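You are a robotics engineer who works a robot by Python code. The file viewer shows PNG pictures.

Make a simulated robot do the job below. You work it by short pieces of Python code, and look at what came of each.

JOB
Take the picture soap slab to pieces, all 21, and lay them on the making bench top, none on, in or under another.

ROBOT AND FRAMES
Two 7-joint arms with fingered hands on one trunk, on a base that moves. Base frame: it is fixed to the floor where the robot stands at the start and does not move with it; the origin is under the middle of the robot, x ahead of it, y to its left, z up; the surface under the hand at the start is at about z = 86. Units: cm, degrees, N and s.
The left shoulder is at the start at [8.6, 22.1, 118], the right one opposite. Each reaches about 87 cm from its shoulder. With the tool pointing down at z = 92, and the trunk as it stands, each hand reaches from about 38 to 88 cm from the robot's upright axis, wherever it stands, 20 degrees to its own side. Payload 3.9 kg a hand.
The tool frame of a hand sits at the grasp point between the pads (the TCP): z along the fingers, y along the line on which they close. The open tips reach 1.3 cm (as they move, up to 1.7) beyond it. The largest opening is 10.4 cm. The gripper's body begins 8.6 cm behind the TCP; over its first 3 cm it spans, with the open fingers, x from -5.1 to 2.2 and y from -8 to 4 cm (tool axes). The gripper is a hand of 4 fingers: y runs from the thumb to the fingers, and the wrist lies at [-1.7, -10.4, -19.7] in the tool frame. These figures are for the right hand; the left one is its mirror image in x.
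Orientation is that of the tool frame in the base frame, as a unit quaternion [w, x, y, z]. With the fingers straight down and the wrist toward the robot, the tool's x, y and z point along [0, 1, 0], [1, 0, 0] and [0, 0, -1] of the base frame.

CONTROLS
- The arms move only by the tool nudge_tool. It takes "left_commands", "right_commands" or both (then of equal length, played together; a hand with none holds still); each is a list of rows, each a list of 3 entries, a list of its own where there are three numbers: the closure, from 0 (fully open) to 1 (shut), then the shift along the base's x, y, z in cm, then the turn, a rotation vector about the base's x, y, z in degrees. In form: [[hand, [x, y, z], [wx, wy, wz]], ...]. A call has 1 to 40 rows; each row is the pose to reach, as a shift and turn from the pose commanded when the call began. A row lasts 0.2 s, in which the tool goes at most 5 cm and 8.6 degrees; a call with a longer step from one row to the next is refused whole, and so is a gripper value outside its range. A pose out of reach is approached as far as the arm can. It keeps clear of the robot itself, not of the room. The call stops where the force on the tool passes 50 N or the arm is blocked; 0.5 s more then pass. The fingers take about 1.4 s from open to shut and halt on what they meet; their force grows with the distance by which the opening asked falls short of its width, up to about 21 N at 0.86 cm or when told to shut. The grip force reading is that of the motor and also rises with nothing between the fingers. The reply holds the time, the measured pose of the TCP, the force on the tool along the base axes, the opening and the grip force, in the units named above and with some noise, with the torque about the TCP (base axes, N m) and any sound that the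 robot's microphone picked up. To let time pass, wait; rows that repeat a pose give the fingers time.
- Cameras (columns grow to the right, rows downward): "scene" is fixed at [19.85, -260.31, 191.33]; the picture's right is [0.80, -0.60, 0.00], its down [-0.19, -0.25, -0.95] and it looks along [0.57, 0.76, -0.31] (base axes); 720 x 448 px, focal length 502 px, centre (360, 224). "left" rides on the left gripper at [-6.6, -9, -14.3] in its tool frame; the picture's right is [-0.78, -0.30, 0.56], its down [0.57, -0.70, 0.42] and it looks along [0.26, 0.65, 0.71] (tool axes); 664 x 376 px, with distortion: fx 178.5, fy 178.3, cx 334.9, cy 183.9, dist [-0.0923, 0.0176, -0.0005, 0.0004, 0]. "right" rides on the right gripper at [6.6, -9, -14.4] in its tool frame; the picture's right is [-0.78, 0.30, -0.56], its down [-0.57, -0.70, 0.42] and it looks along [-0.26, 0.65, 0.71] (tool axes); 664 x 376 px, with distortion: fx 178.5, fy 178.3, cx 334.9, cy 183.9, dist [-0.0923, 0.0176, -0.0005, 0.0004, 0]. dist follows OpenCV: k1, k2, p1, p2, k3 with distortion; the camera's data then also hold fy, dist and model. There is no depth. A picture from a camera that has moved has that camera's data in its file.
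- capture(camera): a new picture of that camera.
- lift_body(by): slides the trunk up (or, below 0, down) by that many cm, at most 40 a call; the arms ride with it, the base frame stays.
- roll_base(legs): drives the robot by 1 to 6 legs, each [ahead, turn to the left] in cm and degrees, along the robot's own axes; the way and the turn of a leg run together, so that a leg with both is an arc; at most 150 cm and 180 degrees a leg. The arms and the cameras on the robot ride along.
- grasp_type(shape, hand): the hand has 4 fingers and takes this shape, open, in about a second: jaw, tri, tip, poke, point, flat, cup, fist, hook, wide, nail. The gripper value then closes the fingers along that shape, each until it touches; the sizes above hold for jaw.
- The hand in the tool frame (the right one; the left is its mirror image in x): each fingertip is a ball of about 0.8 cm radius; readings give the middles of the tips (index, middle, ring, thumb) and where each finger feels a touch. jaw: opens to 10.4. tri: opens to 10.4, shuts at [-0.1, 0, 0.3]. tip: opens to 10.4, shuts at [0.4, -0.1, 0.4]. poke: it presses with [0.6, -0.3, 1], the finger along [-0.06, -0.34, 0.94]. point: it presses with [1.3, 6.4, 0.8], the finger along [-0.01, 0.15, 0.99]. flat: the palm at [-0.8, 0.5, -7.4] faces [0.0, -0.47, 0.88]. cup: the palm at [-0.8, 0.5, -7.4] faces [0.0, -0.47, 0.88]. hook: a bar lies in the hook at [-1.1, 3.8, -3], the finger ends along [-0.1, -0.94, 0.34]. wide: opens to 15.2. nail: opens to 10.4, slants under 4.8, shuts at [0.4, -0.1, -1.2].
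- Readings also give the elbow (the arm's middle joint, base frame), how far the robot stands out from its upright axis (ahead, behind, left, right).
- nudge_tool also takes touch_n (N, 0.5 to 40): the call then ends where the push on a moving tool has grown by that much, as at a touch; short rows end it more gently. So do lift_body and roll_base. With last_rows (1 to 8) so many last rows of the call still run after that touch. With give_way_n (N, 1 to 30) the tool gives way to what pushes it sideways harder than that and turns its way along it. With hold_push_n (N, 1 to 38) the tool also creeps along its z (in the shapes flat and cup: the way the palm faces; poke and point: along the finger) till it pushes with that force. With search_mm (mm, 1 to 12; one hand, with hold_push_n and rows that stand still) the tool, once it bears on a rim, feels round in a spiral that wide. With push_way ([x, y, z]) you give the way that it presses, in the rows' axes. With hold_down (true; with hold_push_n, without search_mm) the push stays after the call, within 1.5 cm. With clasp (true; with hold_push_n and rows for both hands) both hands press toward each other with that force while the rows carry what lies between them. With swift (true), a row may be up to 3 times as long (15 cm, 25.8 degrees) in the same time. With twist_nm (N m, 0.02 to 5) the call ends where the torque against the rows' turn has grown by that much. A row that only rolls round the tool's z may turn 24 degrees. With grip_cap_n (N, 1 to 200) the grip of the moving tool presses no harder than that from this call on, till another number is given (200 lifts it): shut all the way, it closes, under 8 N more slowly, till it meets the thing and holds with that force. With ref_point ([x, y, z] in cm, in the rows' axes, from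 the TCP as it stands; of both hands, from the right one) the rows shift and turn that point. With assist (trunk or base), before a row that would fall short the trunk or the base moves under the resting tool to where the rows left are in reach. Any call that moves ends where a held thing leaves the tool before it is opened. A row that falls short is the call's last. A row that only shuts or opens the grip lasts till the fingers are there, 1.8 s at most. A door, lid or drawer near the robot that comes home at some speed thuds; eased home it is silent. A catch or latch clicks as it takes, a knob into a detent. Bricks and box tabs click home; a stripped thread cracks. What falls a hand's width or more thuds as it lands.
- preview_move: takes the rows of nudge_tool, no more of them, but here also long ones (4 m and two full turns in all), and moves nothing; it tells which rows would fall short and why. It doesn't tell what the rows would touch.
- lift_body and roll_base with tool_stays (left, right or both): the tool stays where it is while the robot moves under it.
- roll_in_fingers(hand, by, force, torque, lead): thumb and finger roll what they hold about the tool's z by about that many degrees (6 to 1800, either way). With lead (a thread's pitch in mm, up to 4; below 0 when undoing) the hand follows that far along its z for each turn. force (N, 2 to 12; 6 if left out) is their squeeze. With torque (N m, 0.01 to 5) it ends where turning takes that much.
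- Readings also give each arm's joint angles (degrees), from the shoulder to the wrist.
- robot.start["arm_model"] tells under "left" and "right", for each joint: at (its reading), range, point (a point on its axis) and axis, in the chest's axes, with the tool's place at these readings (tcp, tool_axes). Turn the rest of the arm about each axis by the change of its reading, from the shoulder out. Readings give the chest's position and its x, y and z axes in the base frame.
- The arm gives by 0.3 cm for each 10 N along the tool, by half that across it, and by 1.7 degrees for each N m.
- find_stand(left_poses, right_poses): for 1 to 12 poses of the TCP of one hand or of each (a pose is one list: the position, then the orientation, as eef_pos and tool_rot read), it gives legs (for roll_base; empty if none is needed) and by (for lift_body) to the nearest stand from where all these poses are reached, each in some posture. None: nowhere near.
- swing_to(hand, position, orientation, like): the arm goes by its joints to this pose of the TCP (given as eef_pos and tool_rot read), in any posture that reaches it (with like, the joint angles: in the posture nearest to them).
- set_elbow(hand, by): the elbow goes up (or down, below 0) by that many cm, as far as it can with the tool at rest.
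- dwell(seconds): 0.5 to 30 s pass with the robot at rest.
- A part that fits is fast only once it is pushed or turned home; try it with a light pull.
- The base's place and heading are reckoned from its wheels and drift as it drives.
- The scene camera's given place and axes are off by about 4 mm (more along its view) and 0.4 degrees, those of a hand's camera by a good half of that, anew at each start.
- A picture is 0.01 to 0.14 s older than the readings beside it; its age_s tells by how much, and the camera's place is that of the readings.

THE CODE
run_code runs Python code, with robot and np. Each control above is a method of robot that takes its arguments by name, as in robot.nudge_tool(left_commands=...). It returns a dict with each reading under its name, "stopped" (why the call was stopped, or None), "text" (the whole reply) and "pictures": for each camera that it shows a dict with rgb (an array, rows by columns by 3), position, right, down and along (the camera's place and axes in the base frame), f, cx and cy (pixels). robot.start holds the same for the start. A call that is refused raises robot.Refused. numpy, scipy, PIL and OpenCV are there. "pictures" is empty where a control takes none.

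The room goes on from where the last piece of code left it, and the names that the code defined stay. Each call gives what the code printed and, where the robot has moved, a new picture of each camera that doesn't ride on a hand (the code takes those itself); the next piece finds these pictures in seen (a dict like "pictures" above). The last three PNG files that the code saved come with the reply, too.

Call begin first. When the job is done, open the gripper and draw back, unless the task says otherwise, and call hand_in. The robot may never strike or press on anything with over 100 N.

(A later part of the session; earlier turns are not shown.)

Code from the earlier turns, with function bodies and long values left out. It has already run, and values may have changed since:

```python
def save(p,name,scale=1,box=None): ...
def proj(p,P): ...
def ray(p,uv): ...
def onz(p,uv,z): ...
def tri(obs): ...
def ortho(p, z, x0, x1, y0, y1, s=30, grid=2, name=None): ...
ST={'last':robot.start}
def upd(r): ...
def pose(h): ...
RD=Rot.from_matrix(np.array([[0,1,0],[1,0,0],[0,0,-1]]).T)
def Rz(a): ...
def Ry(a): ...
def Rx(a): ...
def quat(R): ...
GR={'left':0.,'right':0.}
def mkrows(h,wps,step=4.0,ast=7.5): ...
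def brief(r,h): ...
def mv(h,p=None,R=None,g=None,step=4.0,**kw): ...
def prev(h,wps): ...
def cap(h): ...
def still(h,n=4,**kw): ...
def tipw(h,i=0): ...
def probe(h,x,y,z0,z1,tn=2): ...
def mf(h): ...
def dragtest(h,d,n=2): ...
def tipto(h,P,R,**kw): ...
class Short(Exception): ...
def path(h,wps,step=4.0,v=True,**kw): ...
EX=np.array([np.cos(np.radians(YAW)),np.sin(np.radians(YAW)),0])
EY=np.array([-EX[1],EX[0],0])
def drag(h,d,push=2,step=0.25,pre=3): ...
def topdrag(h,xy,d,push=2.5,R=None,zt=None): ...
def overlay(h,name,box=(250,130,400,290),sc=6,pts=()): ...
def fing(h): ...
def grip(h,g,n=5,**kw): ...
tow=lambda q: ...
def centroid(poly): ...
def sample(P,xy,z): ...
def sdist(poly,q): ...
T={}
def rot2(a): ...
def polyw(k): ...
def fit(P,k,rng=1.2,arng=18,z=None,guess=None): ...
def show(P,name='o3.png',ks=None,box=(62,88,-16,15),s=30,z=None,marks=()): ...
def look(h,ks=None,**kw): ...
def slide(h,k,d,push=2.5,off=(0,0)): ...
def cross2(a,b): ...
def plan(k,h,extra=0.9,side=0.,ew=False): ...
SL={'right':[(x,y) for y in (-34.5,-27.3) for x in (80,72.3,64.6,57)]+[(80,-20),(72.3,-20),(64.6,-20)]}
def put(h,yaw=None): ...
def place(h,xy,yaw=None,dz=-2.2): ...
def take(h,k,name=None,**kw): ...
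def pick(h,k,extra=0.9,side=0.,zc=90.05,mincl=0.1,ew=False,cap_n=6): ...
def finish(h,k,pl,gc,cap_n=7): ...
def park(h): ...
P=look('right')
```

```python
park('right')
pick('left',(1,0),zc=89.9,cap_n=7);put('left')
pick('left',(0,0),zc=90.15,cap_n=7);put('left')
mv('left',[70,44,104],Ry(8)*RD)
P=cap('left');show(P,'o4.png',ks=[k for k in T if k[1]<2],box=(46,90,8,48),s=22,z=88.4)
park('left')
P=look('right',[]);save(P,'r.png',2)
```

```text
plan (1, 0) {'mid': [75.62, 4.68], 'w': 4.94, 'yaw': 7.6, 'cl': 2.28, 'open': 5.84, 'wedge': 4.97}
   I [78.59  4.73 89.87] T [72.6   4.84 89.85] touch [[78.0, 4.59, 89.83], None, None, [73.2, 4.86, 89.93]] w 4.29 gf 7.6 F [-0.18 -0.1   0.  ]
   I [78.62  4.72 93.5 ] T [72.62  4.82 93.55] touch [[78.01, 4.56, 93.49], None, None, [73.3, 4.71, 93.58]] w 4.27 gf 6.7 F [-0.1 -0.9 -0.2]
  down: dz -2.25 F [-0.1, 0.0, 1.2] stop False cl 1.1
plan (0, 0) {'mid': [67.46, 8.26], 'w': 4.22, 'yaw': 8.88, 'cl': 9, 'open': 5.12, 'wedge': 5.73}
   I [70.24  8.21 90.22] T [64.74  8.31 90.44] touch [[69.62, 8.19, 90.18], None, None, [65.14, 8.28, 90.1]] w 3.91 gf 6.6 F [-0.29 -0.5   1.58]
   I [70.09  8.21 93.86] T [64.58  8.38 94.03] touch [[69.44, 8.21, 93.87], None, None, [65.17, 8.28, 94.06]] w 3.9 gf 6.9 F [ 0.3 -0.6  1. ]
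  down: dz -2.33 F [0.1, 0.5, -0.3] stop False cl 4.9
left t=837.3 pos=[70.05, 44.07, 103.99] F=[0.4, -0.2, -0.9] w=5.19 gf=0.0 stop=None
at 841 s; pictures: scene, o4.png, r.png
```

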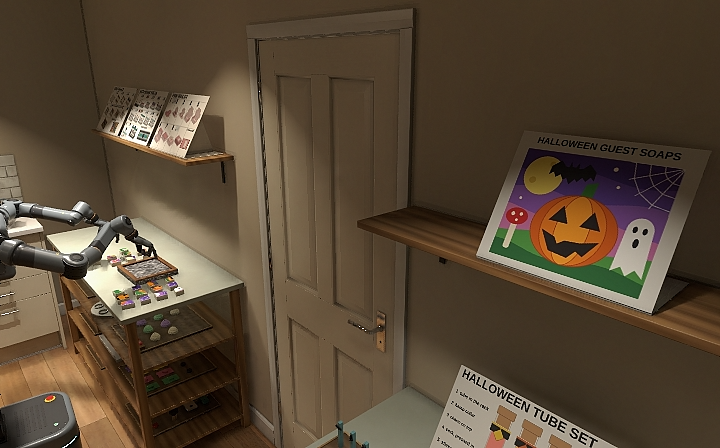

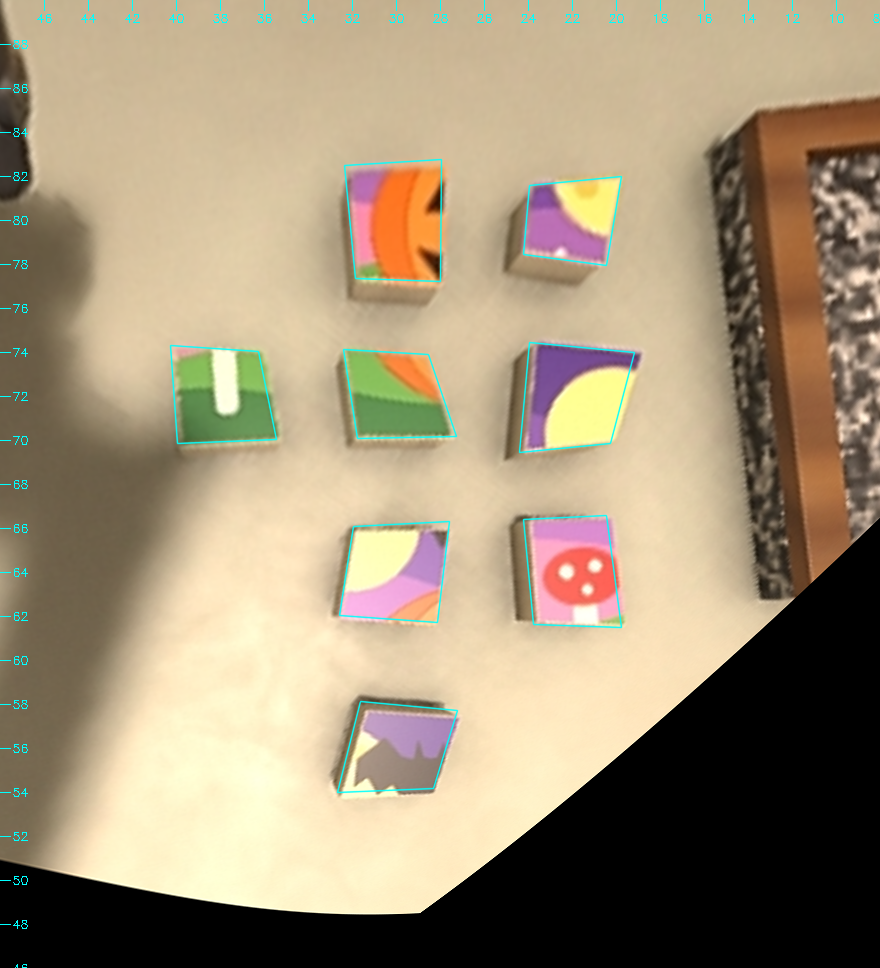

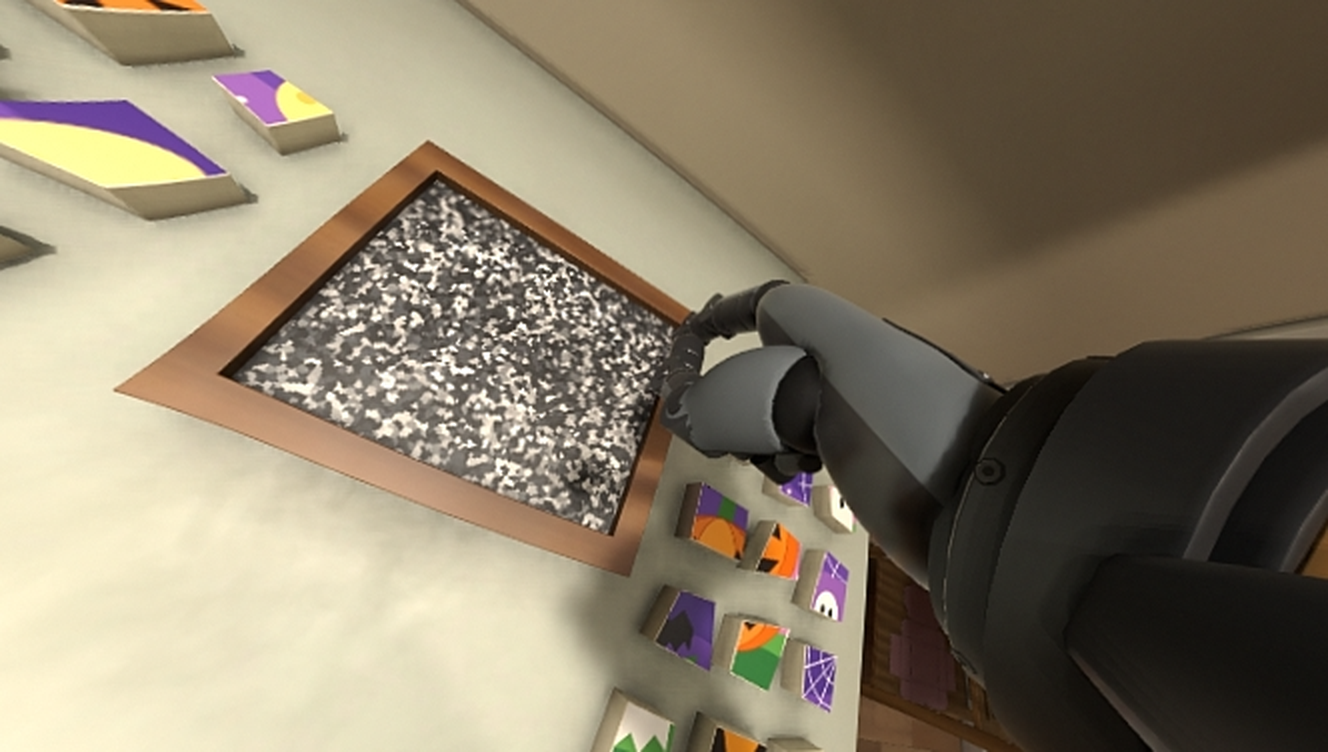

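```python
ortho(P,89.15,60,74,-8,8,60,1,'o3.png')
for uv in [(115,389),(221,373),(630,576),(612,536),(428,141),(437,172)]: print(onz(P,np.array(uv)/2-0.25,89.15).round(2))
```

```text
[[62.91 11.99 89.15]]
[[65.15 10.2  89.15]]
[[ 66.02 -14.11  89.15]]
[[ 67.68 -11.81  89.15]]
[[84.59 14.64 89.15]]
[[82.77 12.33 89.15]]
at 841 s; pictures: o3.png
```

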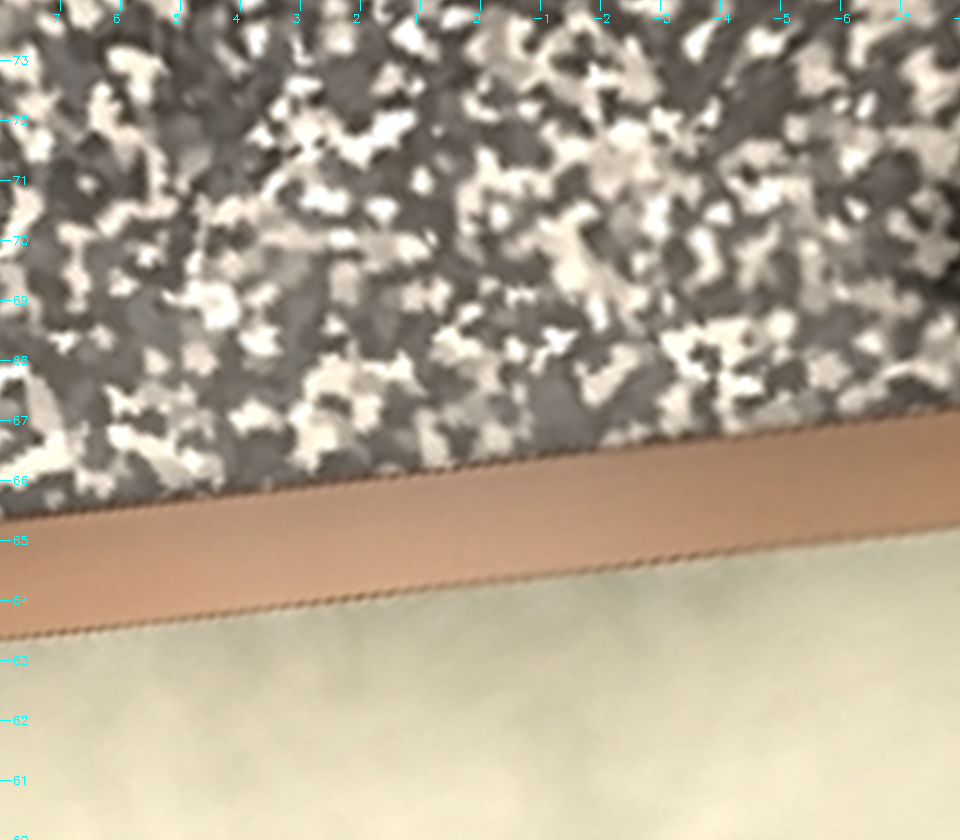

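```python
h='right'
upd(robot.grasp_type(shape='tip',hand=h));GR[h]=0
R=Rz(0)*RD;o=R.apply([0.4,-0.1,0.38]);M=np.array([65.33,0,89.0])
path(h,[(M-o+[0,0,4],R,0.68),(M-o+[0,0,1.5],R,0.68,1)]);still(h,4)
r=mv(h,M-o-[0,0,0.3],R,step=0.12,touch_n=2);r=still(h,3);fing(h)
if mf(h)[2]>1.5: mv(h,pose(h)[0]+[0,0,0.1])
r=grip(h,0.97,9,grip_cap_n=14);fing(h)
overlay(h,'r.png')
r=mv(h,pose(h)[0]+[0,0,0.7],step=0.06,touch_n=4);r=still(h,4);fing(h)
_=overlay(h,'r2.png')
```

```text
right t=843.7 pos=[65.44, -0.26, 90.95] F=[0.2, 0.2, -0.6] w=3.43 gf=0.1 stop=None
right t=848.3 pos=[65.35, -0.41, 89.46] F=[1.2, 0.3, 1.4] w=3.25 gf=0.0 stop=stopped in row 15 (right hand): the force on the tool changed by as much as was asked; the commanded pose now lies on the row's line, as far along as the tool got
   I [67.74  0.49 89.06] T [62.86 -0.48 89.15] touch [[67.8, 0.86, 88.17], None, None, None] w 3.23 gf 0.1 F [ 0.39 -0.03  0.77]
   I [66.65  0.42 89.12] T [63.74 -0.32 89.12] touch [[66.17, 0.42, 89.02], None, None, [64.35, -0.45, 89.15]] w 1.52 gf 14.1 F [-0.16  0.46  0.5 ]
right t=852.8 pos=[65.17, -0.36, 89.4] F=[-1.4, 0.5, -1.1] w=1.50 gf=13.8 stop=stopped in row 4 (right hand): the force on the tool changed by as much as was asked; the commanded pose now lies on the row's line, as far along as the tool got
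   I [66.5   0.43 89.11] T [63.59 -0.31 89.11] touch [[66.04, 0.4, 88.91], None, None, [64.12, -0.23, 89.17]] w 1.49 gf 13.6 F [ 0.56  1.83 -0.09]
at 854 s; pictures: scene, r.png, r2.png
```

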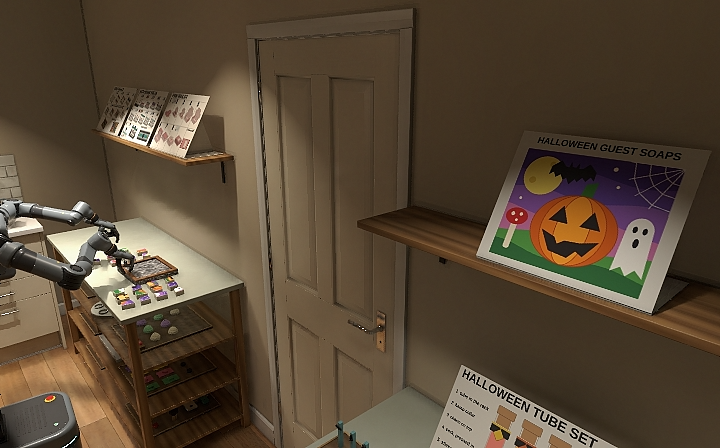

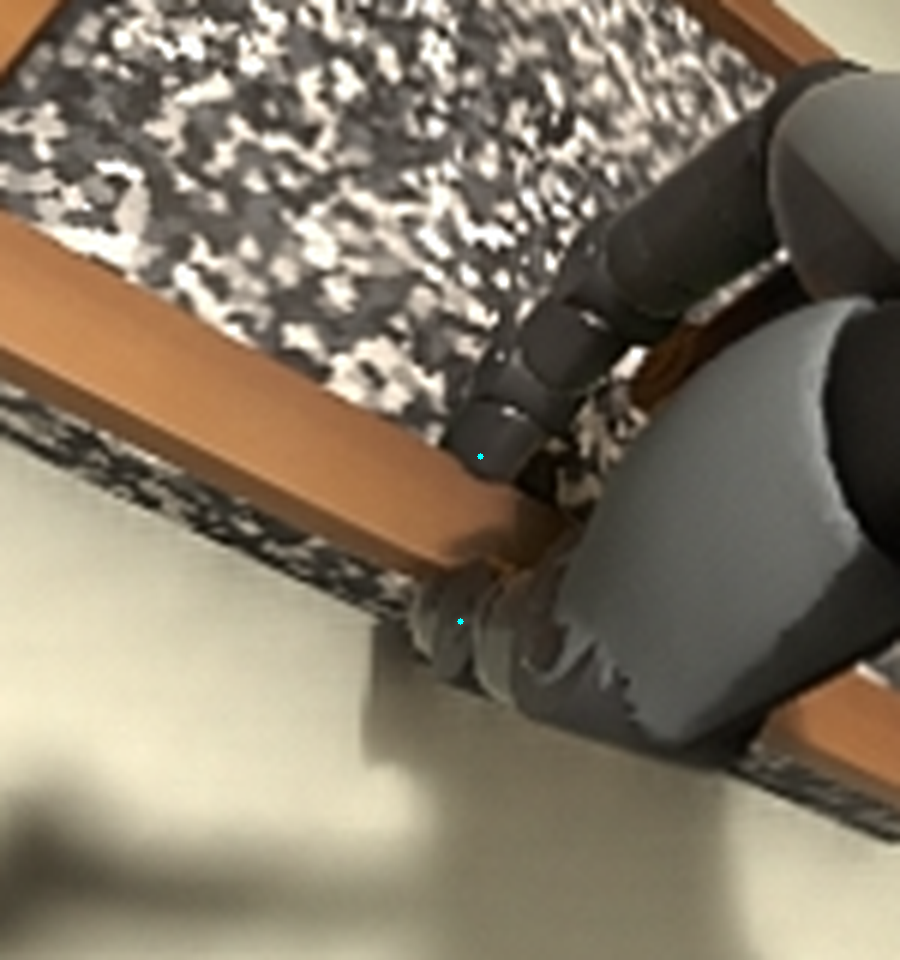

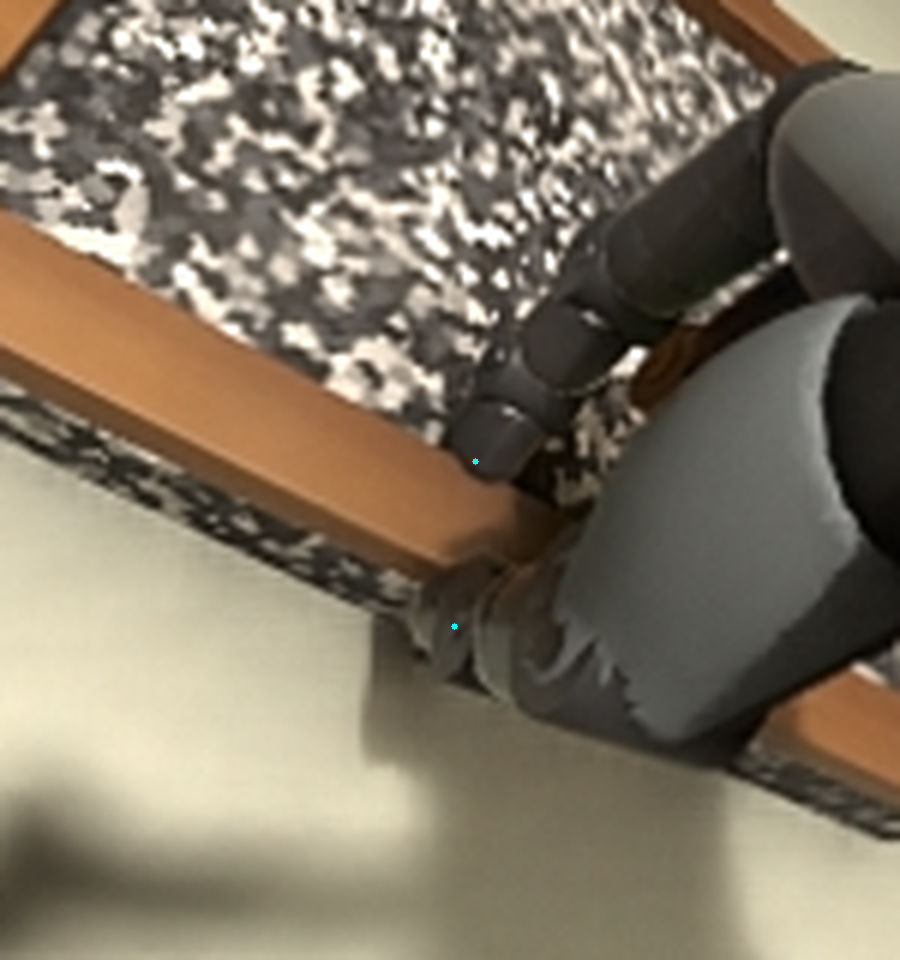

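```python
for dz in (0.15,0.15):
    r=upd(robot.nudge_tool(right_commands=[[GR[h],[0,0,dz/2],[0,0,0]]]+[[GR[h],[0,0,dz],[0,0,0]]]*5));print(brief(r,h));fing(h)
    if mf(h)[2]<-4: break
_=overlay(h,'r2.png')
```

```text
right t=855.1 pos=[65.16, -0.38, 89.45] F=[0.1, 2.8, -1.7] w=1.49 gf=14.3 stop=None
   I [66.5   0.42 89.14] T [63.59 -0.32 89.14] touch [[66.04, 0.33, 88.94], None, None, [64.17, -0.31, 89.19]] w 1.49 gf 14.3 F [-0.01  2.23 -1.75]
right t=856.4 pos=[65.27, -0.39, 89.54] F=[-2.5, 2.7, -3.3] w=1.49 gf=14.1 stop=None
   I [66.61  0.41 89.23] T [63.7  -0.33 89.24] touch [[66.18, 0.26, 89.05], None, None, [64.22, -0.32, 89.24]] w 1.49 gf 14.1 F [-2.46  1.99 -3.74]
at 856 s; pictures: scene, r2.png
```

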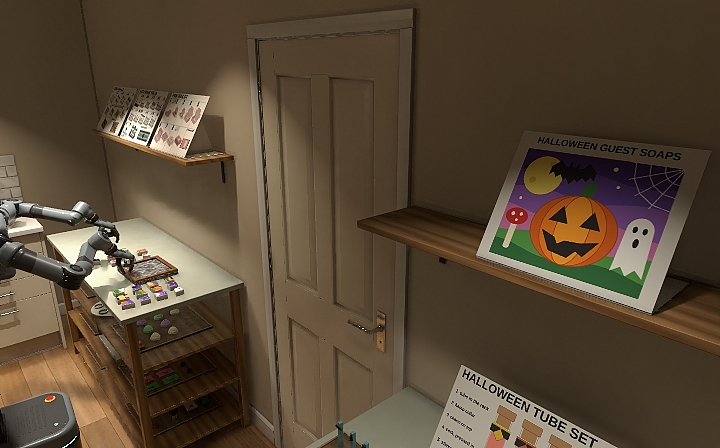

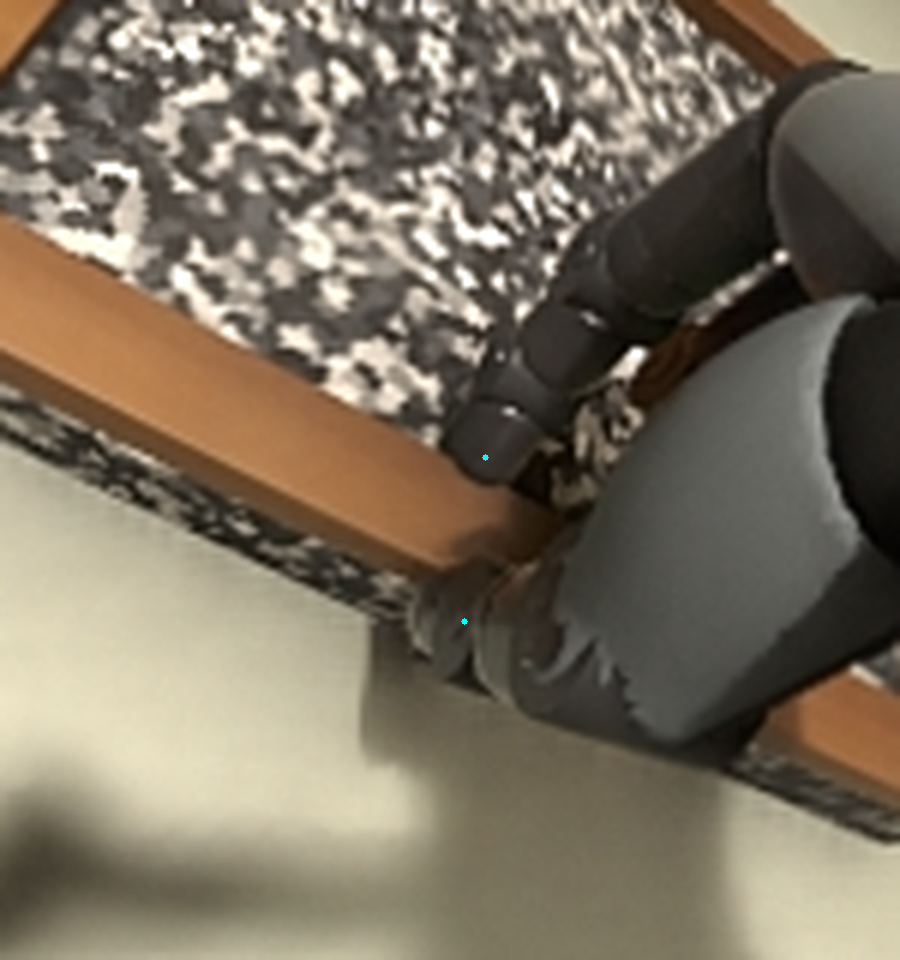

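```python
mv(h,pose(h)[0]-[0,0,0.08],v=False)
grip(h,0.68,7);fing(h)
path(h,[(pose(h)[0]+[0,0,2],None,None,0.5),(pose(h)[0]+[0,0,8],)])
mv('right',[62,-22,112],RD,g=0);mv('left',[62,34,112],RD,g=0)
upd(robot.grasp_type(shape='jaw',hand='right'));upd(robot.grasp_type(shape='jaw',hand='left'))
mv('right',[64,-36,112],Ry(5)*RD);mv('left',[64,42,112],Ry(5)*RD)
PR=cap('right');PL=cap('left')
show(PR,'o3.png',ks=[],box=(46,92,-46,18),s=16,z=88.4);show(PL,'o4.png',ks=[],box=(44,92,-16,48),s=16,z=88.4)
mv('right',[54,-26,112],RD);mv('left',[54,26,112],RD)
r=upd(robot.dwell(seconds=2));print(brief(r,'right'),brief(r,'left'))
save(cap('scene'),'scene.png',6,(50,215,250,330))
```

```text
I [67.48  0.55 89.37] T [62.56 -0.34 89.43] touch [None, None, None, None] w 3.33 gf 0.0 F [-0.13  0.19 -0.77]
right t=861.0 pos=[65.27, -0.3, 97.64] F=[-0.3, 0.0, -0.5] w=3.33 gf=0.0 stop=None
right t=863.0 pos=[61.93, -22.03, 112.08] F=[1.4, -0.5, -0.1] w=9.82 gf=0.1 stop=None
left t=865.0 pos=[62.15, 33.94, 112.06] F=[-0.3, -0.4, 0.3] w=9.37 gf=0.0 stop=None
right t=868.6 pos=[64.0, -36.12, 112.1] F=[-0.4, 0.9, -0.6] w=10.36 gf=0.0 stop=None
left t=869.8 pos=[64.1, 42.16, 112.04] F=[-0.2, -0.2, -0.5] w=9.48 gf=0.0 stop=None
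right t=874.0 pos=[53.97, -25.94, 112.01] F=[-0.2, -0.6, -0.8] w=10.36 gf=0.1 stop=None
left t=875.8 pos=[53.94, 25.91, 112.02] F=[1.1, -0.4, 0.8] w=9.51 gf=0.0 stop=None
right t=877.9 pos=[53.97, -25.97, 112.01] F=[1.1, 0.5, -0.6] w=10.36 gf=0.1 stop=None left t=877.9 pos=[53.93, 25.95, 112.0] F=[0.2, 0.2, -0.5] w=9.51 gf=0.0 stop=None
at 878 s; pictures: scene, o3.png, o4.png, scene.png
```

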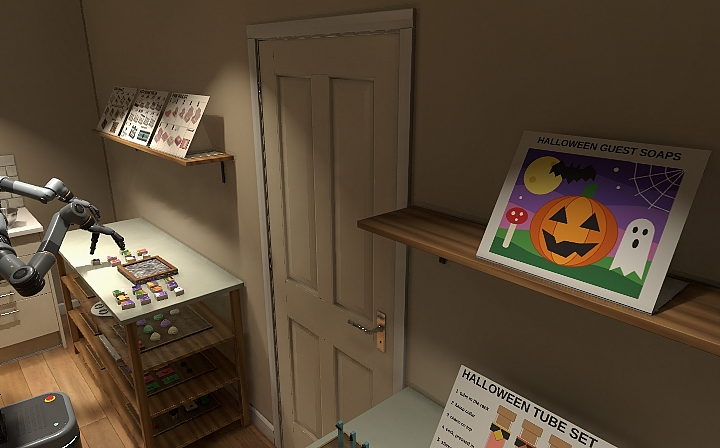

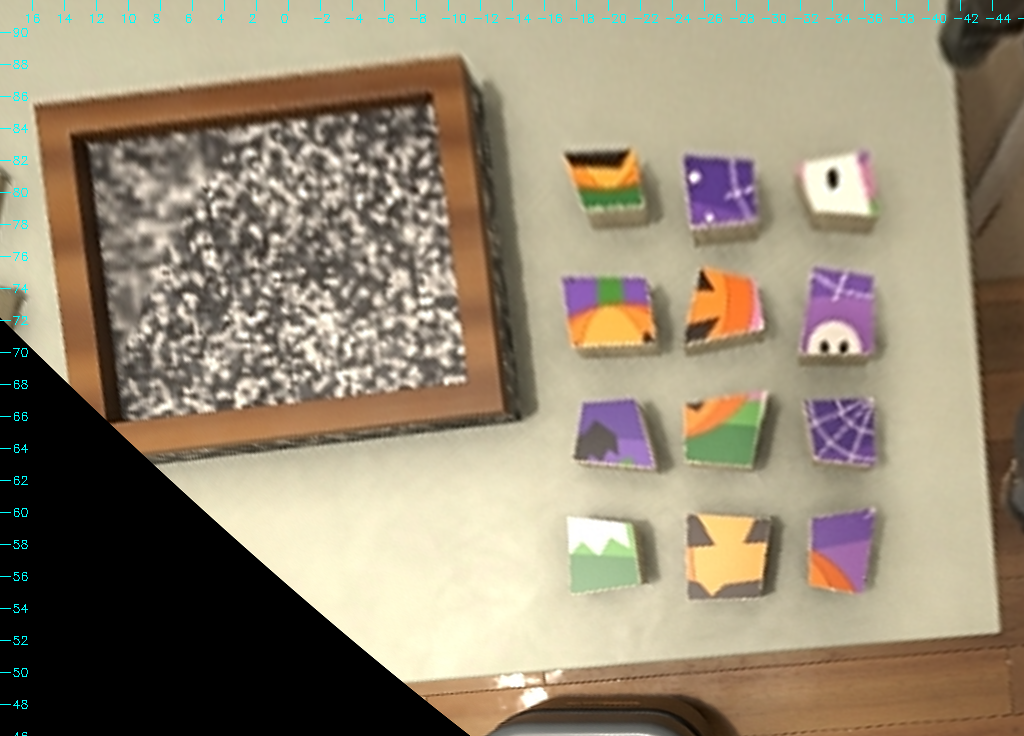

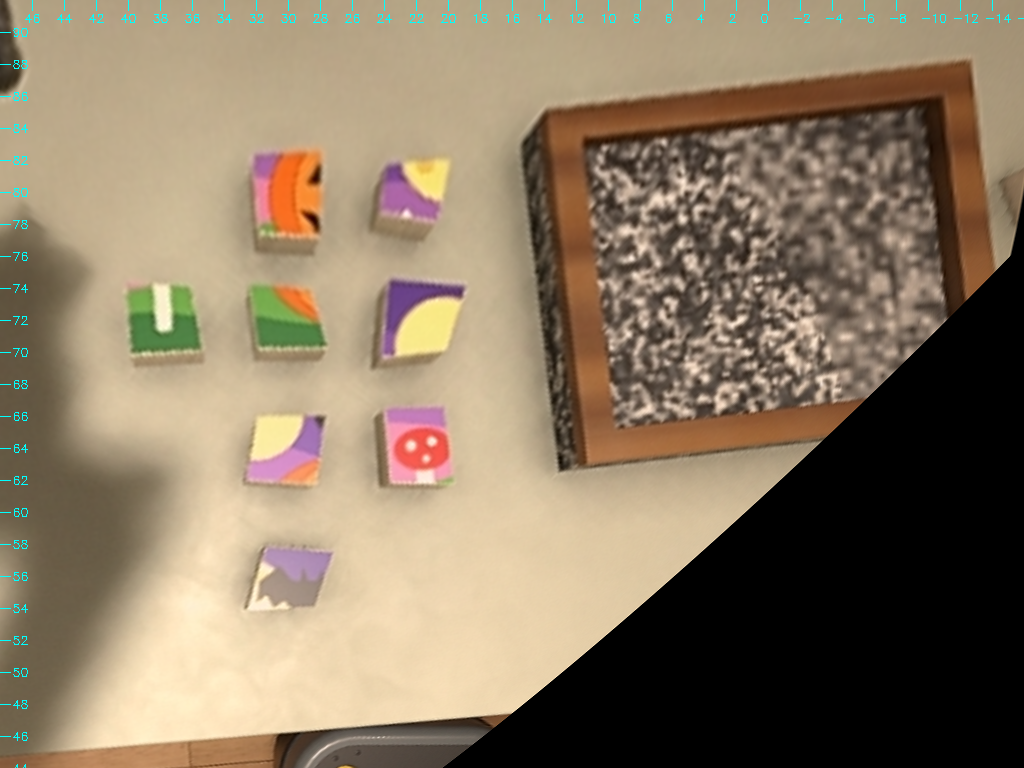

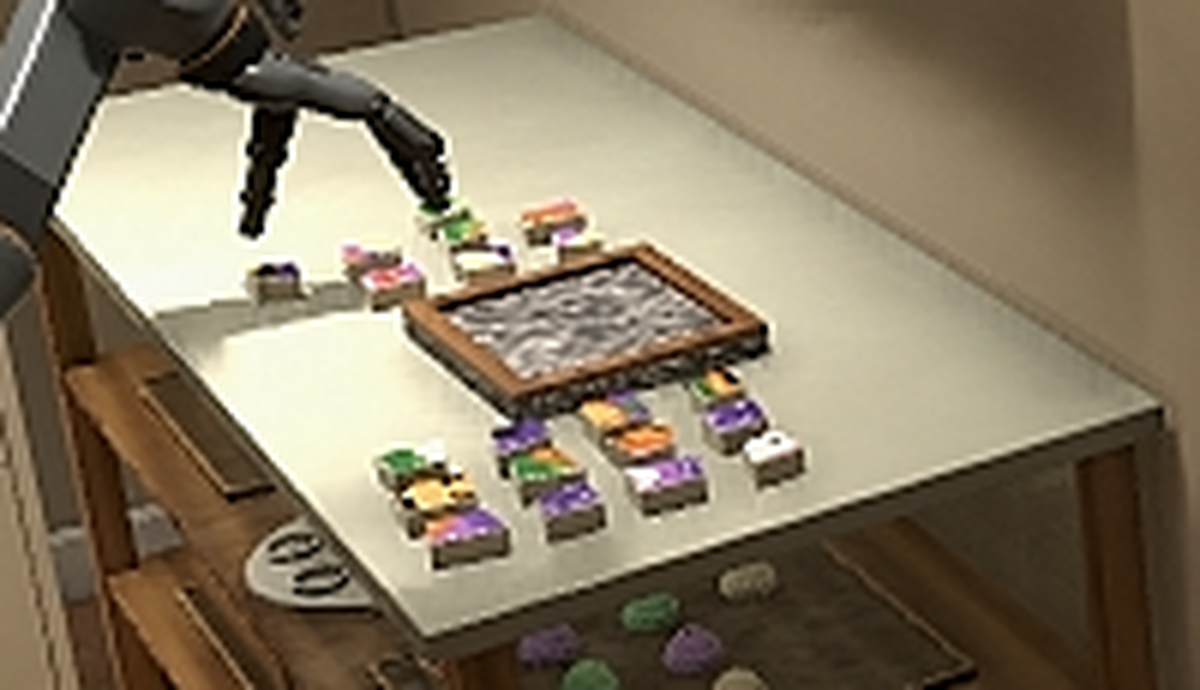

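Request:
hand_in()

```text
Handed in.
```

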